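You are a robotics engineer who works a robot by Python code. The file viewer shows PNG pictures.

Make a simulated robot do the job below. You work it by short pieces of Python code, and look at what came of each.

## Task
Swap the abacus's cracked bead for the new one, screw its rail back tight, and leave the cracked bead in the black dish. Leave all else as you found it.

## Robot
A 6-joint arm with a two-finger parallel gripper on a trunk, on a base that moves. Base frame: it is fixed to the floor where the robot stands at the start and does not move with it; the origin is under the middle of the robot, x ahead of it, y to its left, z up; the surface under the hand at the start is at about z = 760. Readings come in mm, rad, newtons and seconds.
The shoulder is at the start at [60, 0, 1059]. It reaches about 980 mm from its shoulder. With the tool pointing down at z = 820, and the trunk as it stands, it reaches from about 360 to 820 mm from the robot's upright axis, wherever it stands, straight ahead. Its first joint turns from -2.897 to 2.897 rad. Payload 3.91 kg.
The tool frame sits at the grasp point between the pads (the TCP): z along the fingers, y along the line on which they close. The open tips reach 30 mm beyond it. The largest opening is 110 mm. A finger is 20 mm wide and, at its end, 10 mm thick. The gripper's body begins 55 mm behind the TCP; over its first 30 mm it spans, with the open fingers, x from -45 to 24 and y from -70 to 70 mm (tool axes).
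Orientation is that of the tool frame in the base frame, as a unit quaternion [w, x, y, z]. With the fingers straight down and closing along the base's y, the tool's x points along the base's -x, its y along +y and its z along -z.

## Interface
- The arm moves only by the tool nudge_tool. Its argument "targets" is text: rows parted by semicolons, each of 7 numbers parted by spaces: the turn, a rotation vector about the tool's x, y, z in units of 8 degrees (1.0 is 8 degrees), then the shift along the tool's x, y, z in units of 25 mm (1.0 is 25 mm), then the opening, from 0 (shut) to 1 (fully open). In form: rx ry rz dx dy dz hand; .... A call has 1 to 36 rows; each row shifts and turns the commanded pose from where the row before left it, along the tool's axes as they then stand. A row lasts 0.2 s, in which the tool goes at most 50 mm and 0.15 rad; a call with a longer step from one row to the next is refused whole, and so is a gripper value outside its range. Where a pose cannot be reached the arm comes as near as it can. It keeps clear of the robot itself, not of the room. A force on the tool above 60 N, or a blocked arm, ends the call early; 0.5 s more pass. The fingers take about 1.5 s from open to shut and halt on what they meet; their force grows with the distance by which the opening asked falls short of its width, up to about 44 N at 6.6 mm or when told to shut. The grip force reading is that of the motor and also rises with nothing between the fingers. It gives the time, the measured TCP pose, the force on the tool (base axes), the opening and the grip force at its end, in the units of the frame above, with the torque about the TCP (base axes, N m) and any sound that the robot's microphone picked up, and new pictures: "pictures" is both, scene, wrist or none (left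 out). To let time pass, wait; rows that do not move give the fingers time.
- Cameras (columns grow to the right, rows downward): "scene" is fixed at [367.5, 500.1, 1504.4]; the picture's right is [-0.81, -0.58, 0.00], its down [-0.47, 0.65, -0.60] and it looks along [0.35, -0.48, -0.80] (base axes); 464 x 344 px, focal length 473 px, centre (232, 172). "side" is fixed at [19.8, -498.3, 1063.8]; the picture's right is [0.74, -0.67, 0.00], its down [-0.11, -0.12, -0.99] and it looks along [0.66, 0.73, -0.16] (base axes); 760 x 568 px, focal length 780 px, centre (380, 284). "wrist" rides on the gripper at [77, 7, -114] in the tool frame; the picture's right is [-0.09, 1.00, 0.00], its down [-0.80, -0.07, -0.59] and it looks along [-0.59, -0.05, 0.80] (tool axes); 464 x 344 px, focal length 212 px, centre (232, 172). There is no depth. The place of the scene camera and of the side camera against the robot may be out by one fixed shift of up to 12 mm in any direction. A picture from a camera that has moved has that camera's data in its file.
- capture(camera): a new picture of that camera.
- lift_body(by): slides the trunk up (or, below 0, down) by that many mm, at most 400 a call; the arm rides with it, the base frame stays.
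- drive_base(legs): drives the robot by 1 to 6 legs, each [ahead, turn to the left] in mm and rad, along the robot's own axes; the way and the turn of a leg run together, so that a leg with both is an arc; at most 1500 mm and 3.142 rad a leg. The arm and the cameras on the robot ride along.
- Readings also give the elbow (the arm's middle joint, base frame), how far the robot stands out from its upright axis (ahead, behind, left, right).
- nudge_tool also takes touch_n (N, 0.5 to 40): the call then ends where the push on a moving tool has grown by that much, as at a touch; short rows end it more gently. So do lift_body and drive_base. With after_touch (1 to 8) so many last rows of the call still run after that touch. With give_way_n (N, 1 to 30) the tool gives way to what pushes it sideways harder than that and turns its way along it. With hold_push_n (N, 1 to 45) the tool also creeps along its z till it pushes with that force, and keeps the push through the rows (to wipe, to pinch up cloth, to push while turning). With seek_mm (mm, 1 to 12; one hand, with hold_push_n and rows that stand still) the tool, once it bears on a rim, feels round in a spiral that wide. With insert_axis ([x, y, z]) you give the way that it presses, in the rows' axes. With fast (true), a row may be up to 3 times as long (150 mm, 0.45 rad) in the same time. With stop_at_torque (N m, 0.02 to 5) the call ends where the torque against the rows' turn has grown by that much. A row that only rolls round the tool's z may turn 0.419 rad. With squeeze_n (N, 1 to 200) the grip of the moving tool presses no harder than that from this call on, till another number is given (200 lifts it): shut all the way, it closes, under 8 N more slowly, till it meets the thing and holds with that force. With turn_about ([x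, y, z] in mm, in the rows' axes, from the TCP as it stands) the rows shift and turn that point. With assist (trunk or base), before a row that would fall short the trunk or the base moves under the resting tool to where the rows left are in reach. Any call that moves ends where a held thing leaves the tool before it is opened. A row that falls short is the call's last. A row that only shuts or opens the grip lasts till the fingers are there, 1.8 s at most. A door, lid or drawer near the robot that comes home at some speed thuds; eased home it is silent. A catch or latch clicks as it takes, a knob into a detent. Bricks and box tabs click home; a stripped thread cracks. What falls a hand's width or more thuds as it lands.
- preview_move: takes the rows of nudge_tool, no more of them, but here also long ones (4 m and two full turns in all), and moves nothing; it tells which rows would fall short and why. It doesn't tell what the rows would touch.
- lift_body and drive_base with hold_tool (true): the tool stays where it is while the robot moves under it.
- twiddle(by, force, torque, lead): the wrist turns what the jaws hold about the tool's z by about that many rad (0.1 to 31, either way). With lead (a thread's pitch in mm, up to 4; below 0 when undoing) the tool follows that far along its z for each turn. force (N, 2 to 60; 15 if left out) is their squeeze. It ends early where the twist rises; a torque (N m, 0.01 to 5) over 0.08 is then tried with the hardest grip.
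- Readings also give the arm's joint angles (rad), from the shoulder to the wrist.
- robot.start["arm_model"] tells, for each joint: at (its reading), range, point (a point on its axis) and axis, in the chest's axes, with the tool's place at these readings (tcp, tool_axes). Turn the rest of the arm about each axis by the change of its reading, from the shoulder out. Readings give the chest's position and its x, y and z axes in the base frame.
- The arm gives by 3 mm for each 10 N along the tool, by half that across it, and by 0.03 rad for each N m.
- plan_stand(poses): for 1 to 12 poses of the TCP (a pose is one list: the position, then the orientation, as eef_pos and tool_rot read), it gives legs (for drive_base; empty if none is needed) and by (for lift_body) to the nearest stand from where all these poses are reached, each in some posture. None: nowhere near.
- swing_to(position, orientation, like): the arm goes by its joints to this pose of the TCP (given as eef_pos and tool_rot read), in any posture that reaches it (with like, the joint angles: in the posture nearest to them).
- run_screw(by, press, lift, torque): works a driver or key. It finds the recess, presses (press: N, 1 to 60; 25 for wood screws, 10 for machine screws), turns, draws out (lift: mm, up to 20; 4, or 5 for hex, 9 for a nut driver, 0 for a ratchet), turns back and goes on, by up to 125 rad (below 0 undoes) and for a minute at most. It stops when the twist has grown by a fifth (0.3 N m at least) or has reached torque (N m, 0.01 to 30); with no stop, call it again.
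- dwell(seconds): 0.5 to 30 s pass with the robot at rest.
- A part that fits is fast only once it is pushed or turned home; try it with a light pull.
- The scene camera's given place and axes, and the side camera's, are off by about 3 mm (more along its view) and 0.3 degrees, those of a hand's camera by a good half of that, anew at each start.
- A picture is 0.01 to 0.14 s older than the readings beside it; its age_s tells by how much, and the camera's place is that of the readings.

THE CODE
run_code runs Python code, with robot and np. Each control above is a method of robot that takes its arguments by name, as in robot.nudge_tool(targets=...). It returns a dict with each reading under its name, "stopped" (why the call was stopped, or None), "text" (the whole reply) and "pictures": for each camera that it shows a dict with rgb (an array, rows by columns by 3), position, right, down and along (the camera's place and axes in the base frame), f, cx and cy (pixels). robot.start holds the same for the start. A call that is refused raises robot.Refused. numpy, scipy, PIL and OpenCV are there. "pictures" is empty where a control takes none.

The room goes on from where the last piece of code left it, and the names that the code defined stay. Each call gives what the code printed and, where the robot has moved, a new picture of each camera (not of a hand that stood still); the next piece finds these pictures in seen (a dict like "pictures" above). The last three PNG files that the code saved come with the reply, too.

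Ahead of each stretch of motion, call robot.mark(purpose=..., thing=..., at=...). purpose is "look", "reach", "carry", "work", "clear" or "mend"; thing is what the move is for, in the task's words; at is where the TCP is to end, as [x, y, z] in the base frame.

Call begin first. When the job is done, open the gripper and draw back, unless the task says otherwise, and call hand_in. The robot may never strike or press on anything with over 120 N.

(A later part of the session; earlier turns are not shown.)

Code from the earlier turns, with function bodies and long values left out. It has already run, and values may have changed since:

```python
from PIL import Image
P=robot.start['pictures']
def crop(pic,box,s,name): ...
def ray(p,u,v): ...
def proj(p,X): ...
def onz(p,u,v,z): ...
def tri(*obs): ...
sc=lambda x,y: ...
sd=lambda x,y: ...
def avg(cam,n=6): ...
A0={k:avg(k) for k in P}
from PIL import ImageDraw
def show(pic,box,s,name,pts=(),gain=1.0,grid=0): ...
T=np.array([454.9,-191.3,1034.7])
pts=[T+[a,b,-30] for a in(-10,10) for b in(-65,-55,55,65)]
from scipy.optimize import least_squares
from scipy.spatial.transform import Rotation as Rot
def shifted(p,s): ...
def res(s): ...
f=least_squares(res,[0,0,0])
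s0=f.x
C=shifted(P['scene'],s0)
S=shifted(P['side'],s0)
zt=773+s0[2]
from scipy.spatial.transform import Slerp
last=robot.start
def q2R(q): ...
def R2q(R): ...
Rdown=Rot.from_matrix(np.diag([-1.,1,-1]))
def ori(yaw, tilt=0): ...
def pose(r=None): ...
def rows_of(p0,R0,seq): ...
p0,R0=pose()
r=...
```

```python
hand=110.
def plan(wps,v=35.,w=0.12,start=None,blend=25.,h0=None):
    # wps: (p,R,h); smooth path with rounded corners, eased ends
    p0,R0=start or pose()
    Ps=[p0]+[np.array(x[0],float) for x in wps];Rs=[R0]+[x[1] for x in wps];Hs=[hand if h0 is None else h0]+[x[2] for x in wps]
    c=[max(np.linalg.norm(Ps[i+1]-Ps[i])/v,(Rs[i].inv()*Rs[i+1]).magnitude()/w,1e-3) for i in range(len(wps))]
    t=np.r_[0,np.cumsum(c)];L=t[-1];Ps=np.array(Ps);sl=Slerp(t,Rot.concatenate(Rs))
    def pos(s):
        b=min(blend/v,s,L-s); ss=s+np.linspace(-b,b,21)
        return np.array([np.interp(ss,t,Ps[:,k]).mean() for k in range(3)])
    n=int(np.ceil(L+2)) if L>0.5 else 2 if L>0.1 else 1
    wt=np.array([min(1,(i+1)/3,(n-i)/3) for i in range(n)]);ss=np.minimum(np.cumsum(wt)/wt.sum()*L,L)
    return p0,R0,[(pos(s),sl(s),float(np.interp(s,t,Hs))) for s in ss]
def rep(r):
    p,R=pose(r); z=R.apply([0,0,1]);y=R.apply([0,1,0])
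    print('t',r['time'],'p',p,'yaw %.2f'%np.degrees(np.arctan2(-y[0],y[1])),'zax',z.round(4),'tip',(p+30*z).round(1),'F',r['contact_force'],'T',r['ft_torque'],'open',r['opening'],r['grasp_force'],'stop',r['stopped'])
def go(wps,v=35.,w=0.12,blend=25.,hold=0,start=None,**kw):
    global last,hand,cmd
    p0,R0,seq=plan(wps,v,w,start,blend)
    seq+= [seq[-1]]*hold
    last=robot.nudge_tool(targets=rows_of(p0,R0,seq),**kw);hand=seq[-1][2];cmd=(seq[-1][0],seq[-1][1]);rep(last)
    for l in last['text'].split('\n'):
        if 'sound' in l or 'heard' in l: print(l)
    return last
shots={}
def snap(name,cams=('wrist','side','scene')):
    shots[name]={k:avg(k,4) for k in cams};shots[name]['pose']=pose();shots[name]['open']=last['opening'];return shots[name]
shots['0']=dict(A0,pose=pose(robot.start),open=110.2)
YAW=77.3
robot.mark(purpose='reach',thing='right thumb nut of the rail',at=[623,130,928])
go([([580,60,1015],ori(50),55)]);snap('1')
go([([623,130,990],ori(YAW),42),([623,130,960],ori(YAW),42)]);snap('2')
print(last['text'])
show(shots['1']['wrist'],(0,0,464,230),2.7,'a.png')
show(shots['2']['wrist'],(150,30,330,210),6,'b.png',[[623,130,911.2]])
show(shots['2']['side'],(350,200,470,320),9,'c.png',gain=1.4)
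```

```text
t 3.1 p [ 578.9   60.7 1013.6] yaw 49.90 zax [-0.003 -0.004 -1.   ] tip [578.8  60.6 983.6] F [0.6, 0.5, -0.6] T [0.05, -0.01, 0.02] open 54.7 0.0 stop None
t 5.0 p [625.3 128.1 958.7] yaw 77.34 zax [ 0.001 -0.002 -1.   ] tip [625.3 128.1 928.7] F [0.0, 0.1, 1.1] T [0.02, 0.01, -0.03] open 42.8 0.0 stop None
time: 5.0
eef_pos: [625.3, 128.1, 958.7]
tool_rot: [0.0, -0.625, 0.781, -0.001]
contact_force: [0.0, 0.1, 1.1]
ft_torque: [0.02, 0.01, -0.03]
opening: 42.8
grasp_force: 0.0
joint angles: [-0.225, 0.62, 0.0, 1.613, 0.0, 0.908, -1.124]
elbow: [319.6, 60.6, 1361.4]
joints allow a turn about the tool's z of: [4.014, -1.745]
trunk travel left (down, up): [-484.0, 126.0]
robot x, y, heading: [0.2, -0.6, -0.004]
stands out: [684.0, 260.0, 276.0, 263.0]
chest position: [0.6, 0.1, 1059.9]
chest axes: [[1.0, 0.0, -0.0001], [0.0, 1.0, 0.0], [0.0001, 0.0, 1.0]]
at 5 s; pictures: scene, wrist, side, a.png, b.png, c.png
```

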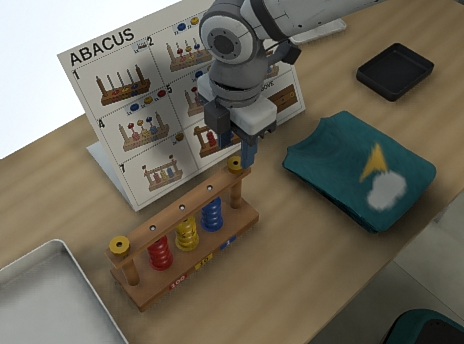

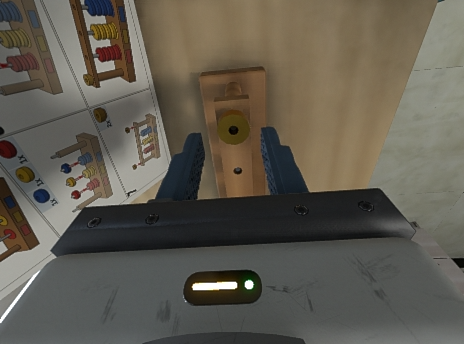

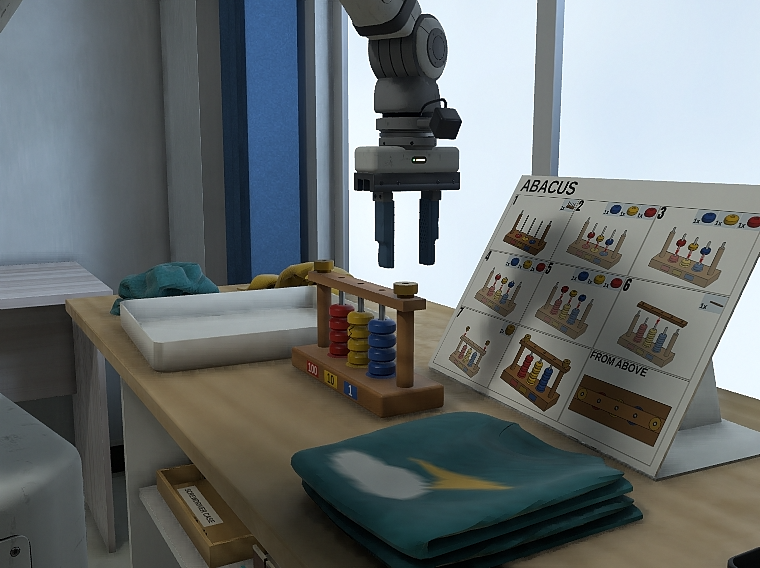

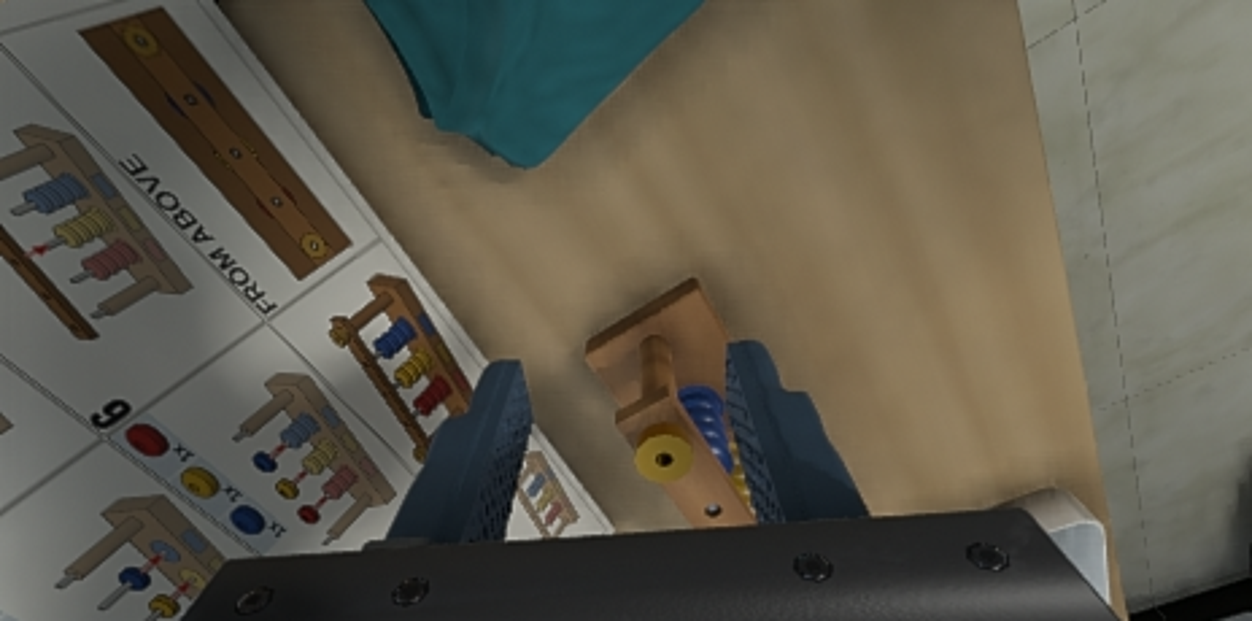

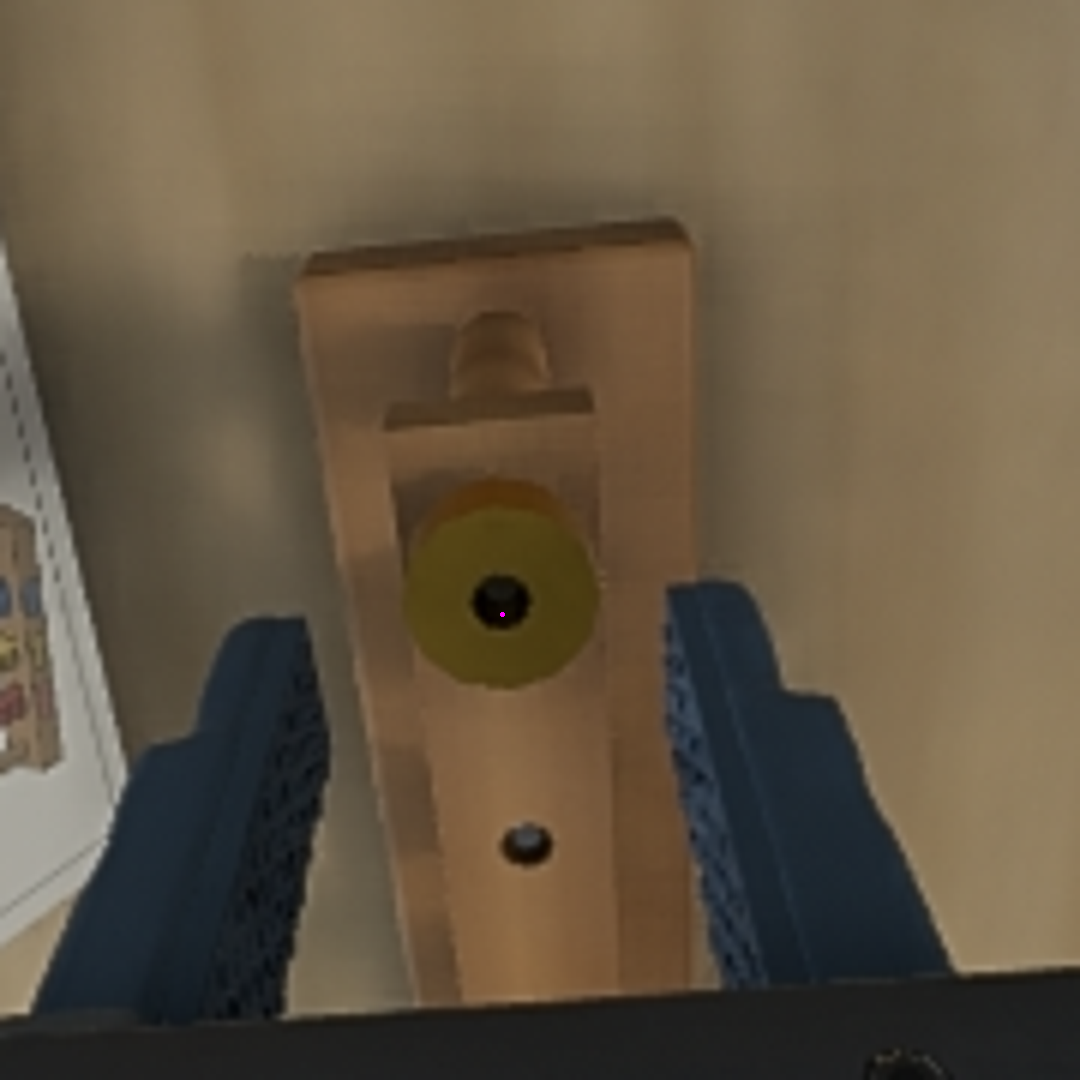

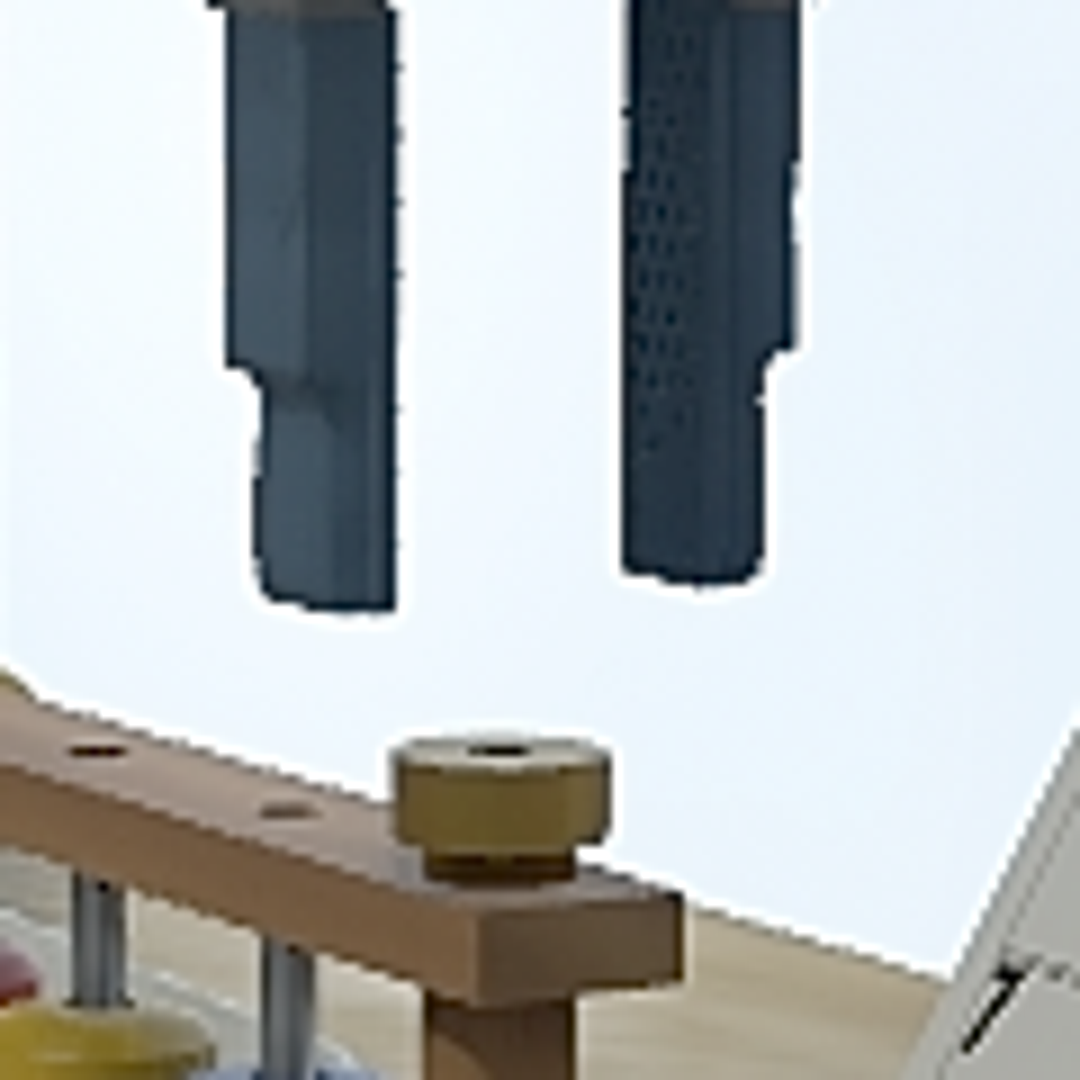

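```python
def tips(sh):
    p,R=sh['pose'];o=sh['open']/2
    return [p+R.apply([a,b,30]) for a in(-10,10) for b in(-o-10,-o,o,o+10)]
show(shots['2']['wrist'],(170,100,300,190),9,'a.png',tips(shots['2']),1.6)
show(shots['1']['wrist'],(160,95,310,205),8,'b.png',tips(shots['1']),1.6)
show(shifted(shots['2']['scene'],s0),(195,115,275,195),13,'c.png',tips(shots['2']),1.6)
for k in '012':
    p,R=shots[k]['pose'];w=shots[k]['wrist']
    print(R.inv().apply(w['position']-p),R.inv().apply(w['right']),R.inv().apply(w['along']))
```

```text
[  77.513    6.373 -113.887] [-0.086  0.996  0.001] [-0.591 -0.052  0.805]
[  77.695    6.109 -113.555] [-0.085  0.996  0.001] [-0.593 -0.052  0.803]
[  77.944    8.066 -115.115] [-0.088  0.996 -0.001] [-0.594 -0.051  0.803]
at 5 s; pictures: a.png, b.png, c.png
```

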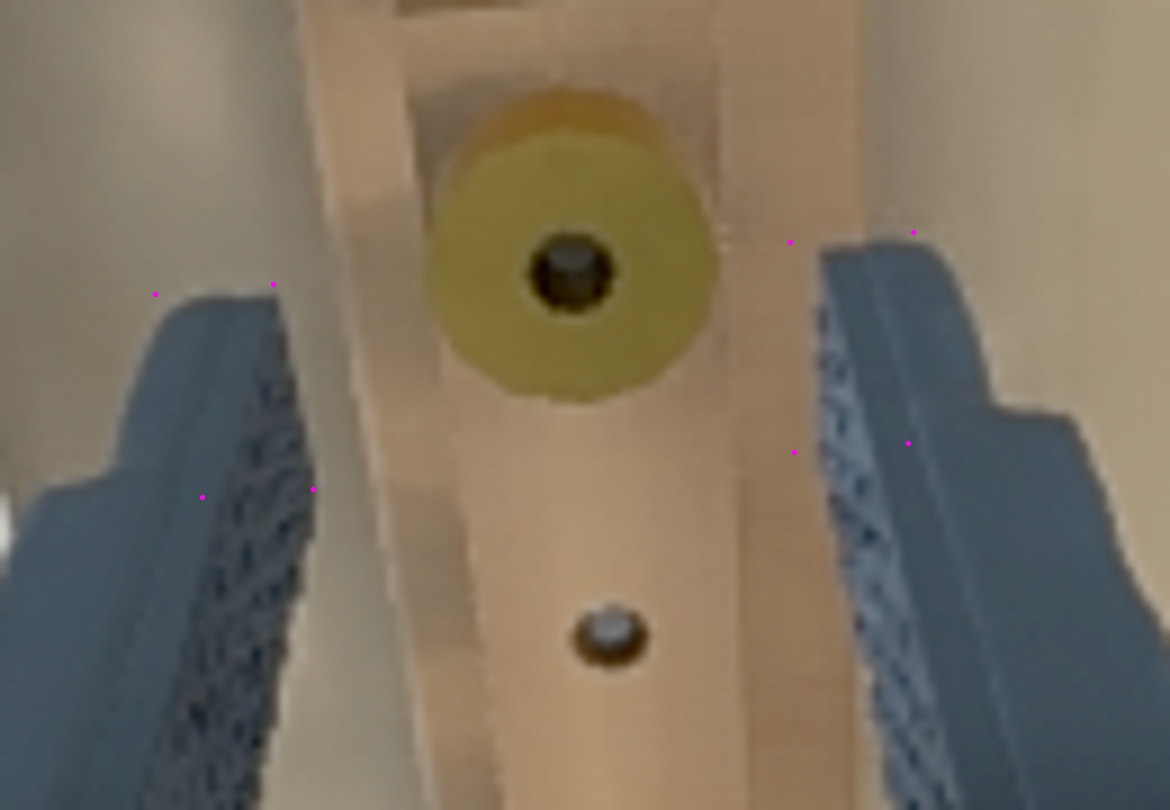

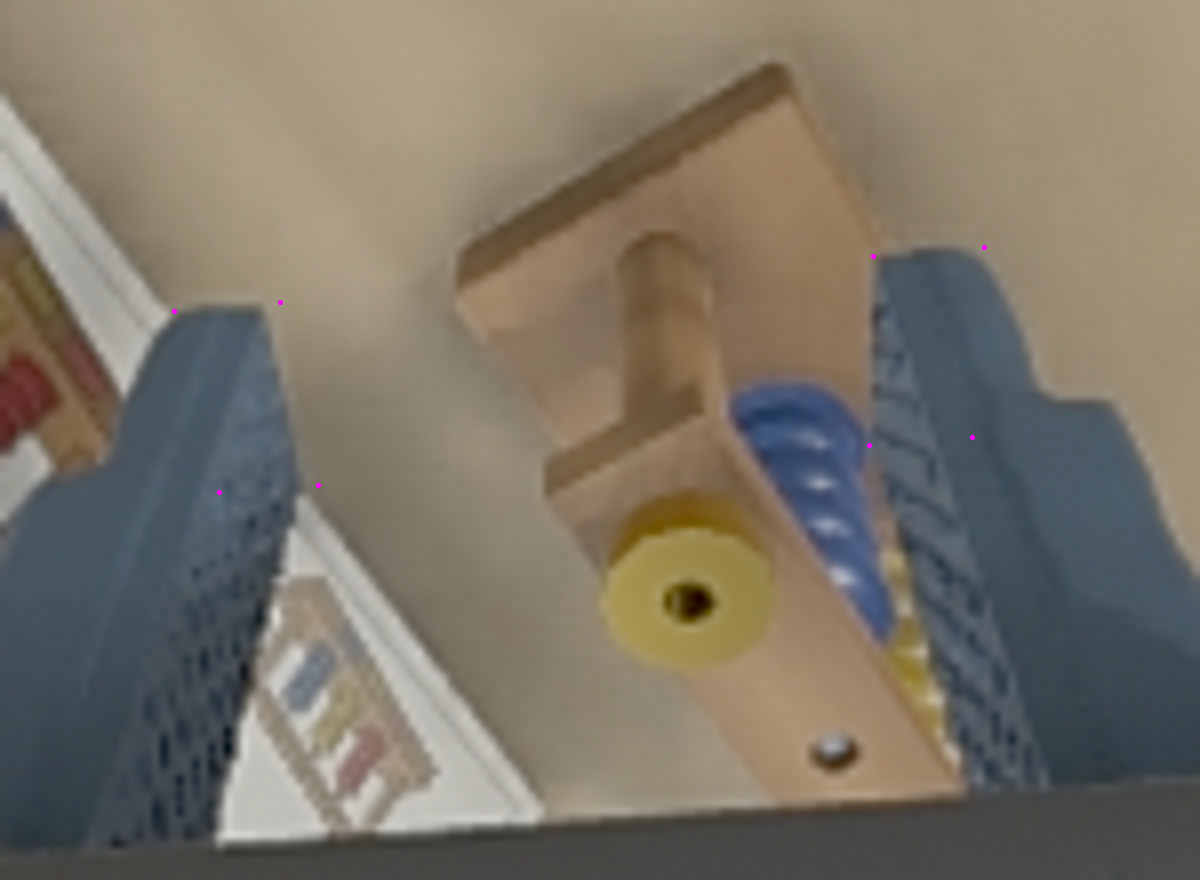

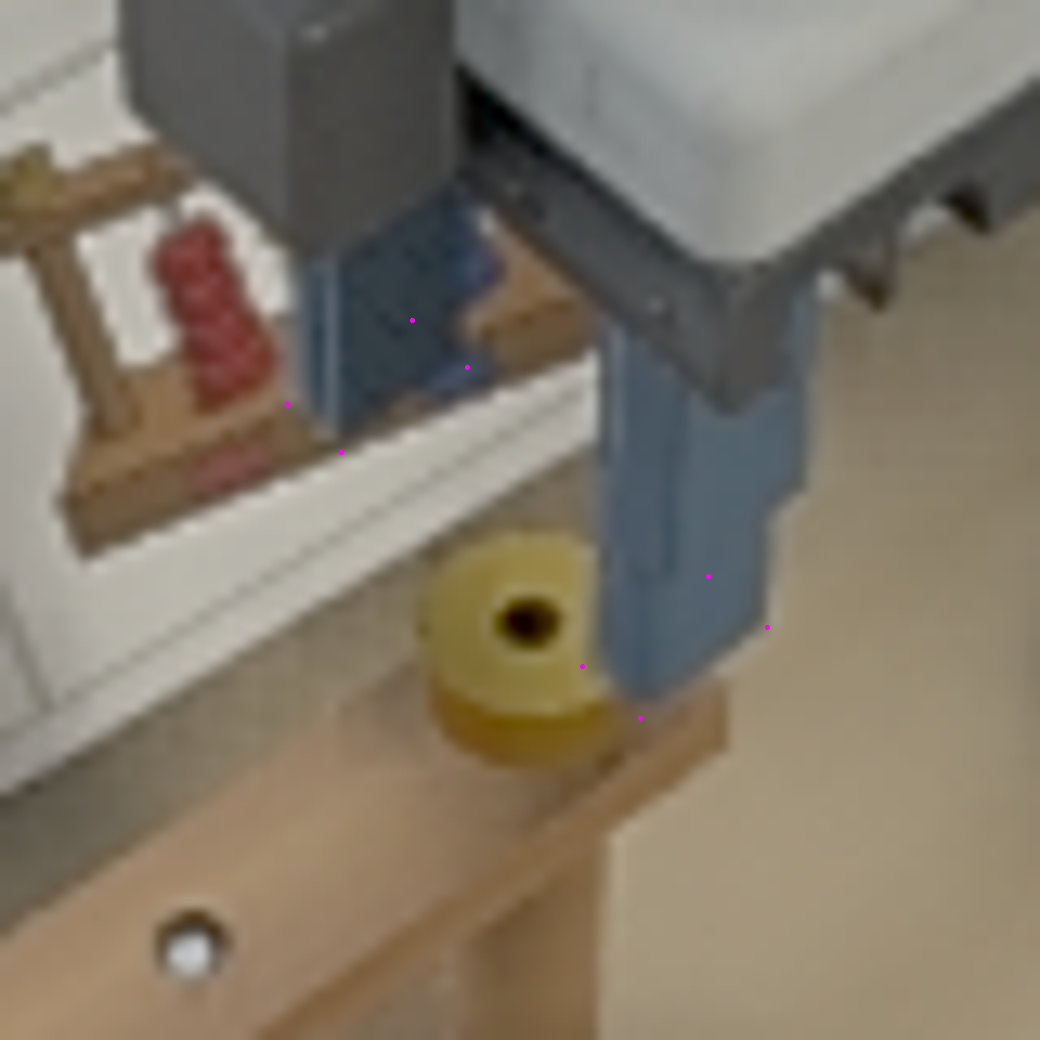

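```python
AM=robot.start['arm_model']
def fk(r):
    q=np.array(r['joint angles'])-AM['at'];p=np.array(AM['tcp']);R=Rot.from_matrix(np.array(AM['tool_axes']).T)
    for i in range(6,-1,-1):
        a=np.array(AM['axis'][i]);
        if not a.any(): continue
        Q=Rot.from_rotvec(a/np.linalg.norm(a)*q[i]);c=np.array(AM['point'][i]);p=c+Q.apply(p-c);R=Q*R
    return p+np.array([0.6,0,1059.9]),R
print(fk(robot.start)[0],fk(last)[0],fk(last)[1].apply([0,0,1]))
print(last['pictures'].keys())
for k in '012':
    w=shots[k]['wrist'];print(k,w['position'],w['right'],w['along'])
print(seen['wrist']['position'],seen['wrist']['right'],seen['wrist']['along'])
for i in range(3):
    c=robot.capture(camera='wrist');w=c['pictures']['wrist'];print(w['position'],w['along'])
print(c['text'],c['taken'])
print(np.abs(w['rgb'].astype(float)-shots['2']['wrist']['rgb']).mean())
```

```text
[ 455.379 -191.739 1034.588] [624.22  129.013 961.038] [ 0.001  0.    -1.   ]
dict_keys([])
0 [ 377.4 -185.  1148.6] [0.088 0.996 0.001] [ 0.591 -0.051 -0.805]
1 [ 524.5    5.6 1127.5] [-0.707  0.707 -0.002] [ 0.419  0.418 -0.806]
2 [ 600.2   54.  1073.9] [-0.953  0.304 -0.   ] [ 0.181  0.567 -0.803]
[ 600.2   54.  1073.9] [-0.953  0.304 -0.   ] [ 0.181  0.567 -0.803]
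[ 600.2   54.  1073.9] [ 0.181  0.567 -0.803]
[ 600.2   54.  1073.9] [ 0.181  0.567 -0.803]
[ 600.2   54.  1073.9] [ 0.181  0.567 -0.803]
taken 
0.8320239407912323
at 5 s; pictures: none, as the robot has not moved
```

```python
def chain(c,frm,to):
    dp=frm[1].inv().apply(np.array(to[0],float)-frm[0]);dR=frm[1].inv()*to[1]
    return c[0]+c[1].apply(dp),c[1]*dR
c0=(np.array([455.5,-191.9,1035.0]),Rdown)
c1=chain(c0,shots['0']['pose'],([580,60,1015],ori(50)))
c2=chain(c1,shots['1']['pose'],([623,130,960],ori(YAW)))
def yawof(R): y=R.apply([0,1,0]);return np.degrees(np.arctan2(-y[0],y[1]))
for c in(c1,c2,fk(last)):print(c[0],yawof(c[1]),c[1].apply([0,0,1])*1000)
cmd=c2
shots['0']['c']=c0;shots['1']['c']=c1;shots['2']['c']=c2
show(shots['1']['side'],(370,160,490,260),9,'a.png',gain=1.4)
show(shots['0']['wrist'],(120,110,340,180),5.5,'b.png',gain=1.6)
```

```text
[ 580.097   59.61  1014.797] 50.11464792607913 [   0.002   -2.    -999.998]
[624.088 129.154 961.424] 77.51230582902171 [   2.771    1.51  -999.995]
[624.22  129.013 961.038] 77.29773300067073 [    0.675     0.132 -1000.   ]
at 5 s; pictures: a.png, b.png
```

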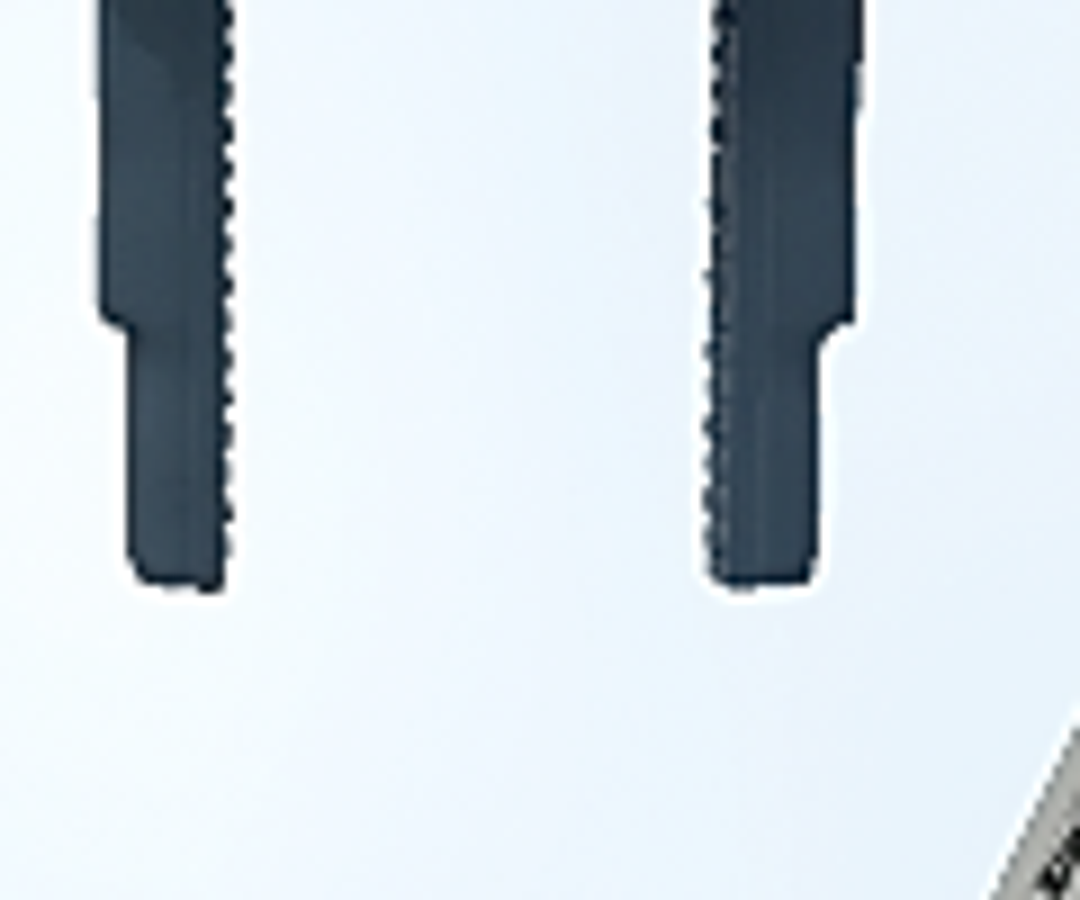

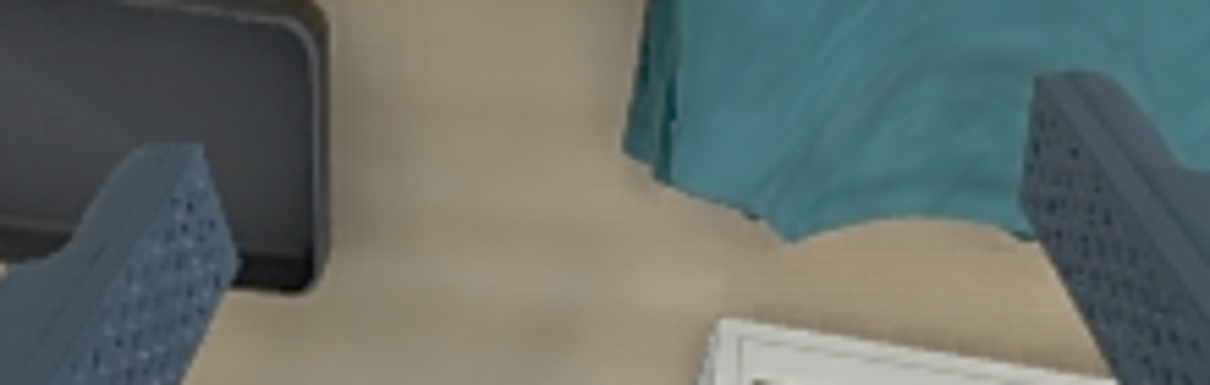

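```python
Wp=np.array([77.4,6.9,-114.1])
WR=Rot.concatenate([shots[k]['pose'][1].inv()*Rot.from_matrix(np.array([shots[k]['wrist'][a] for a in('right','down','along')]).T) for k in '012']).mean()
def camR(p): return Rot.from_matrix(np.array([p[a] for a in('right','down','along')]).T)
def mk(base,pos,R):
    q=dict(base);M=R.as_matrix();q.update(position=pos,right=M[:,0],down=M[:,1],along=M[:,2]);return q
def fixcam(base,e,s): return mk(base,P[base['name']]['position']+s+e[:3],Rot.from_rotvec(e[3:]/1000)*camR(P[base['name']]))
def wcam(base,c,e): return mk(base,c[0]+c[1].apply(Wp+e[:3]),c[1]*Rot.from_rotvec(e[3:]/1000)*WR)
def unpack(x):
    return dict(ew=x[:6],es=x[6:12],ec=x[12:18],s=x[18:21],ep=x[21:39].reshape(3,6),ab=x[39:48],fg=x[48:51])
def abpts(ab):
    cx,cy,a,sp,zn,zr,hl,hw,th=ab;u=np.array([np.sin(np.radians(a)),np.cos(np.radians(a)),0]);n=np.array([u[1],-u[0],0]);c=np.array([cx,cy,0]);Z=np.array([0,0,1.])
    return dict(nutL=c+2*sp*u+zn*Z,nutR=c-2*sp*u+zn*Z,red=c+sp*u+zr*Z,yel=c+zr*Z,blue=c-sp*u+zr*Z,RF=c-hl*u-hw*n+zr*Z,RB=c-hl*u+hw*n+zr*Z,LF=c+hl*u-hw*n+zr*Z,LB=c+hl*u+hw*n+zr*Z,RFb=c-hl*u-hw*n+(zr-th)*Z,RBb=c-hl*u+hw*n+(zr-th)*Z)
def px(box,s,d): return {k:np.array([box[0]+v[0]/s,box[1]+v[1]/s]) for k,v in d.items()}
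oC=px((90,140),6,dict(nutL=(176,627),nutR=(874,137),red=(377,527),yel=(552,404),blue=(718,286),RF=(966,172),LF=(158,756),LB=(86,672)))
oS=px((280,240),6,dict(nutL=(263,123),red=(369,224),LF=(170,192)));oS.update(px((350,200),9,dict(nutR=(501,750),yel=(98,750),blue=(288,811),RF=(481,916),RB=(684,893),RFb=(481,1008),RBb=(684,984))))
oW=[px((364,110),10,dict(nutR=(905,840),RF=(768,680),RB=(636,824),RBb=(590,778))),
    px((160,95),8,dict(nutR=(689,601),blue=(833,750),RF=(704,411),RB=(548,498))),
    px((170,100),9,dict(nutR=(572,272),blue=(610,636)))]
oW[2].update(px((150,30),6,dict(RF=(595,411),RB=(385,431),RFb=(587,387),RBb=(390,405))))
oF=[px((120,110),5.5,{(1,-1):(202,144),(-1,-1):(241,268),(1,1):(1034,76),(-1,1):(1019,207)}),
    px((160,95),8,{(1,-1):(263,307),(-1,-1):(302,490),(1,1):(877,258)}),
    px((170,100),9,{(1,-1):(277,297),(-1,-1):(317,500),(1,1):(821,252),(-1,1):(819,457)})]
oT=[np.array([450+(194+956)/10,150+(373+436)/10]),np.array([370+470/9,160+582/9]),np.array([350+509.5/9,200+591.5/9])]
def resid(x,v=False):
    d=unpack(x);A=abpts(d['ab']);r=[]
    Sc=fixcam(dict(P['side'],name='side'),d['es'],d['s']);Cc=fixcam(dict(P['scene'],name='scene'),d['ec'],d['s'])
    def add(n,e,sg):
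        r.extend(np.ravel(e)/sg)
        if v:print(n,np.round(e,2),end='; ')
    for k,uv in oC.items():add('C'+k,proj(Cc,A[k])-uv,0.2 if k[0].islower() else .5)
    for k,uv in oS.items():add('S'+k,proj(Sc,A[k])-uv,0.25 if k[0].islower() else .5)
    for i in range(3):
        sh=shots[str(i)];c=(sh['c'][0]+d['ep'][i,:3],Rot.from_rotvec(d['ep'][i,3:]/1000)*sh['c'][1]);W=wcam(P['wrist'],c,d['ew'])
        hw,g,tz=d['fg'];o=sh['open']/2+g;Tf=lambda a:c[0]+c[1].apply(a)
        for k,uv in oW[i].items():add('W%d'%i+k,proj(W,A[k])-uv,0.2 if k[0].islower() else .5)
        for k,uv in oF[i].items():add('F%d'%i+str(k),proj(W,Tf([k[0]*hw,k[1]*o,tz]))-uv,np.array([.4,.4 if k[0]>0 else 1]))
        add('T%d'%i,(proj(Sc,Tf([0,o+5,tz]))+proj(Sc,Tf([0,-o-5,tz])))/2-oT[i],0.35)
        if i==0:add('CT0',proj(Cc,Tf([0,64,tz]))-[421.8,70.0],0.6)
        if i==2:add('CT2',proj(Cc,Tf([-hw,-o,tz]))-[195+345/13,115+440/13],0.6);add('CT2b',proj(Cc,Tf([0,o+9,tz]))-[195+708/13,115+662/13],0.6)
    r.extend(d['ew']/[1.5,1.5,1.5,3,3,3]);r.extend(d['es']/[3,3,3,5,5,5]);r.extend(d['ec']/[3,3,3,5,5,5]);r.extend(d['s']/8)
    r.extend((d['ep']/[.4,.4,.4,2,2,2]).ravel());r.extend((d['fg']-[10,0,30])/[.3,1,.2])
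    return np.array(r)
x0=np.r_[np.zeros(18),s0,np.zeros(18),[646.4,235.7,12.66,54,911,895,126,15,12],[10,0,30]]
f=least_squares(resid,x0);D=unpack(f.x);resid(f.x,True);print();print(D)
print('sd',np.sqrt(np.diag(np.linalg.inv(f.jac.T@f.jac)))[39:48]);AB=abpts(D['ab']);print(AB)
```

```text
CnutL [0.12 0.11]; CnutR [0.1  0.06]; Cred [-0.03  0.14]; Cyel [ 0.1  -0.14]; Cblue [ 0.   -0.04]; CRF [ 0.03 -0.48]; CLF [-0.72 -0.18]; CLB [-0.32 -0.63]; SnutL [-0.05 -0.  ]; Sred [0.05 0.38]; SLF [-0.18 -0.8 ]; SnutR [ 0.03 -0.18]; Syel [-0.01  0.31]; Sblue [0.12 0.05]; SRF [ 0.   -0.41]; SRB [-0.06 -0.22]; SRFb [-0.07 -0.18]; SRBb [-0.19 -0.05]; W0nutR [-0.   -0.06]; W0RF [0.1  0.23]; W0RB [0.18 0.18]; W0RBb [-0.51 -0.04]; F0(1, -1) [-0.36  0.16]; F0(-1, -1) [-0.12 -0.37]; F0(1, 1) [0.19 0.2 ]; F0(-1, 1) [-0.25  0.07]; T0 [-0.    0.17]; CT0 [-0.27 -0.29]; W1nutR [ 0.09 -0.08]; W1blue [0.1 0.1]; W1RF [-0.17  0.23]; W1RB [-0.36 -0.04]; F1(1, -1) [ 0.14 -0.  ]; F1(-1, -1) [ 0.13 -0.47]; F1(1, 1) [-0.24 -0.08]; T1 [ 0.16 -0.13]; W2nutR [-0.05  0.06]; W2blue [-0.05 -0.1 ]; W2RF [-0.15  0.33]; W2RB [0.01 0.03]; W2RFb [0.36 0.07]; W2RBb [ 0.1  -0.02]; F2(1, -1) [ 0.19 -0.28]; F2(-1, -1) [ 0.07 -0.33]; F2(1, 1) [-0.06 -0.16]; F2(-1, 1) [0.32 0.22]; T2 [-0.2 -0.3]; CT2 [-0.49  0.39]; CT2b [-0.28  0.61]; 
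{'ew': array([ 0.043,  0.023,  1.054,  0.36 , -0.428,  1.629]), 'es': array([ 0.822, -0.342, -0.483, -1.924, -0.778,  2.573]), 'ec': array([-1.099,  0.309, -0.572, -0.847,  3.195,  1.495]), 's': array([-1.972, -0.232, -7.502]), 'ep': array([[-0.037, -0.064,  0.226, -1.014,  0.169, -0.549],
       [-0.326,  0.386, -0.045,  1.312,  0.311,  0.839],
       [ 0.368, -0.321, -0.162, -0.421, -0.15 , -0.392]]), 'ab': array([646.856, 234.473,  12.564,  53.985, 911.08 , 894.726, 127.669,  14.744,  11.767]), 'fg': array([ 9.806,  0.749, 29.977])}
sd [0.504 0.578 0.119 0.166 0.511 0.524 0.39  0.152 0.398]
{'nutL': array([670.343, 339.858, 911.08 ]), 'nutR': array([623.369, 129.088, 911.08 ]), 'red': array([658.599, 287.166, 894.726]), 'yel': array([646.856, 234.473, 894.726]), 'blue': array([635.112, 181.78 , 894.726]), 'RF': array([604.693, 113.068, 894.726]), 'RB': array([633.475, 106.654, 894.726]), 'LF': array([660.237, 362.292, 894.726]), 'LB': array([689.019, 355.878, 894.726]), 'RFb': array([604.693, 113.068, 882.959]), 'RBb': array([633.475, 106.654, 882.959])}
at 5 s; pictures: none, as the robot has not moved
```

```python
def rep(r):
    p,R=fk(r)
    print('t',r['time'],'cmd',cmd[0].round(1),'fk',p.round(1),'read',r['eef_pos'],'yaw %.2f'%yawof(R),'z',(R.apply([0,0,1])[:2]*1000).round(1),'F',r['contact_force'],'T',r['ft_torque'],'open',r['opening'],r['grasp_force'],'stop',r['stopped'],'trunk',r['trunk travel left (down, up)'])
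    std={'stopped','text','time','eef_pos','tool_rot','contact_force','ft_torque','opening','grasp_force','joint angles','elbow','trunk travel left (down, up)','robot x, y, heading','stands out','chest position','chest axes','pictures',"joints allow a turn about the tool's z of"}
    ex={k:v for k,v in r.items() if k not in std}
    if ex:print('   ',ex)
def go(wps,v=35.,w=0.12,blend=25.,hold=0,**kw):
    global last,hand,cmd
    p0,R0,seq=plan(wps,v,w,cmd,blend)
    seq+= [seq[-1]]*hold
    last=robot.nudge_tool(targets=rows_of(p0,R0,seq),**kw);hand=seq[-1][2];cmd=(seq[-1][0],seq[-1][1])
    if last['stopped']: cmd=fk(last)
    rep(last);return last
def cal(p,name,c=None):
    if name=='wrist': return wcam(p,c or cmd,D['ew'])
    return fixcam(dict(p,name=name),D['es' if name=='side' else 'ec'],D['s'])
def snap(name,cams=('wrist','side','scene')):
    shots[name]={k:cal(avg(k,4),k) for k in cams};shots[name].update(c=cmd,fk=fk(last),open=last['opening'],r=last);return shots[name]
RA=ori(77.45)
go([([623.2,129.2,945],RA,42),([623.2,129.2,928.5],RA,42)],v=14,blend=8);snap('3')
robot.mark(purpose='work',thing='right thumb nut: unscrew',at=[623.2,129.2,936])
last=robot.twiddle(by=-6.3,force=15,torque=0.5,lead=-1.0);rep(last);print(last['text']);cmd=fk(last);snap('4')
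def pair(pics,box,s,name,gain=1.4,pts=()):
    ims=[]
    for p in pics: show(p,box,s,'/tmp/t.bmp',pts,gain);ims.append(np.array(Image.open('/tmp/t.bmp')))
    Image.fromarray(np.hstack(ims)).save(name)
pair([shots['3']['side'],shots['4']['side']],(370,260,440,330),9,'a.png')
pair([shots['3']['wrist'],shots['4']['wrist']],(190,110,280,200),7,'b.png')
```

```text
t 6.4 cmd [623.2 129.2 928.5] fk [623.5 128.5 927.6] read [622.5, 128.4, 926.8] yaw 77.26 z [ 2.  -1.1] F [0.6, 0.1, -0.2] T [0.02, 0.03, 0.04] open 42.8 0.0 stop None trunk [-484.0, 126.0]
t 26.1 cmd [623.2 129.2 928.5] fk [623.7 128.7 928. ] read [622.4, 128.4, 926.9] yaw 79.24 z [-1.7 -7.3] F [0.5, 0.1, -0.1] T [0.01, -0.02, 0.01] open 42.5 0.1 stop None trunk [-484.0, 126.0]
    {'mean force': [0.61, 0.94, 0.26], 'fingers rolled': -6.301, 'strokes': 3}
time: 26.1
eef_pos: [622.4, 128.4, 926.9]
tool_rot: [-0.004, -0.637, 0.771, -0.002]
contact_force: [0.5, 0.1, -0.1]
mean force: [0.61, 0.94, 0.26]
ft_torque: [0.01, -0.02, 0.01]
opening: 42.5
grasp_force: 0.1
joint angles: [-0.227, 0.667, 0.0, 1.632, -0.009, 0.846, -1.15]
elbow: [328.7, 61.9, 1347.1]
trunk travel left (down, up): [-484.0, 126.0]
robot x, y, heading: [0.2, -0.6, -0.004]
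stands out: [683.0, 260.0, 276.0, 263.0]
chest position: [0.7, 0.1, 1059.9]
chest axes: [[1.0, 0.0, -0.0002], [0.0, 1.0, -0.0001], [0.0002, 0.0001, 1.0]]
fingers rolled: -6.301
strokes: 3
at 26 s; pictures: scene, wrist, side, a.png, b.png
```

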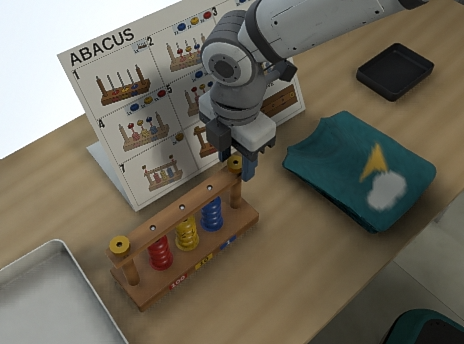

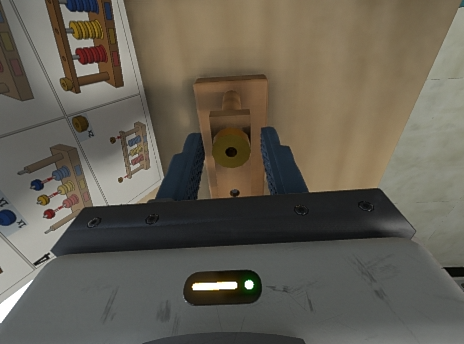

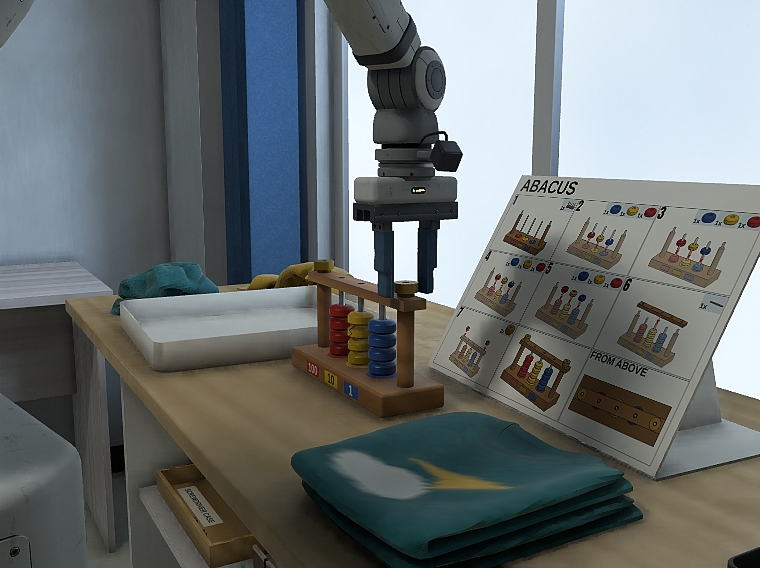

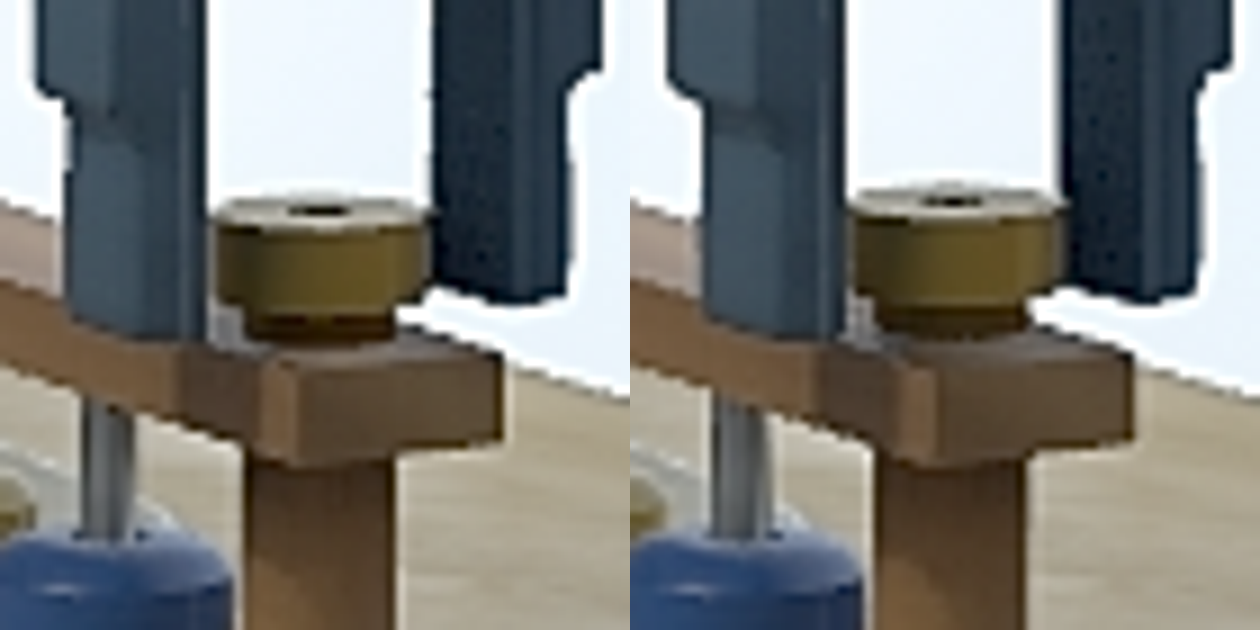

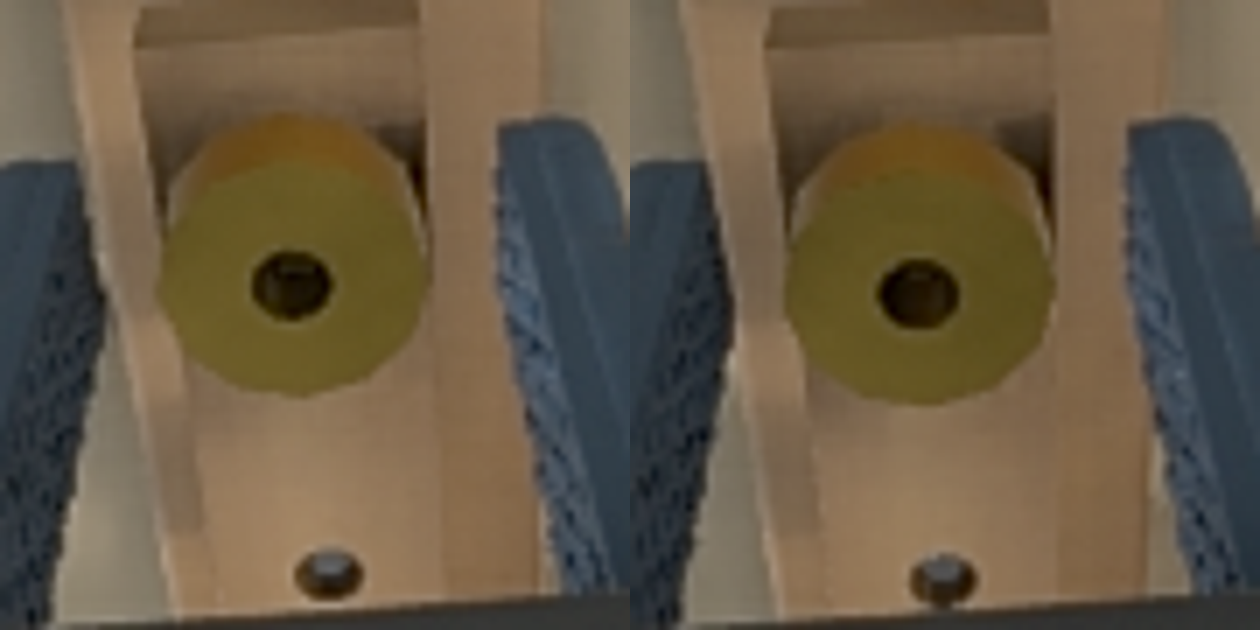

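```python
last=robot.twiddle(by=-31,force=15,torque=0.5,lead=-1.0);rep(last);print(last['text']);cmd=fk(last);snap('5')
pair([shots['4']['side'],shots['5']['side']],(370,260,440,330),9,'a.png')
pair([shots['4']['wrist'],shots['5']['wrist']],(190,110,280,200),7,'b.png')
```

```text
t 73.8 cmd [623.7 128.7 928. ] fk [624.7 128.4 935.9] read [623.7, 128.4, 934.4] yaw 160.08 z [ 1.8 -8.9] F [-0.1, -0.1, 0.2] T [0.01, -0.02, -0.02] open 27.4 11.8 stop it has come off its thread and is still held trunk [-484.0, 126.0]
    {'fingers rolled': -20.246, 'strokes': 7}
time: 73.8
eef_pos: [623.7, 128.4, 934.4]
tool_rot: [0.004, 0.985, -0.173, 0.002]
contact_force: [-0.1, -0.1, 0.2]
ft_torque: [0.01, -0.02, -0.02]
opening: 27.4
grasp_force: 11.8
joint angles: [-0.227, 0.656, 0.0, 1.627, -0.012, 0.859, -2.559]
elbow: [326.5, 60.4, 1354.4]
trunk travel left (down, up): [-484.0, 126.0]
robot x, y, heading: [0.2, -0.6, -0.004]
stands out: [722.0, 260.0, 276.0, 263.0]
chest position: [0.7, -0.0, 1059.9]
chest axes: [[1.0, 0.0, -0.0002], [0.0, 1.0, 0.0], [0.0002, 0.0, 1.0]]
fingers rolled: -20.246
strokes: 7
stopped: it has come off its thread and is still held
at 74 s; pictures: scene, wrist, side, a.png, b.png
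```

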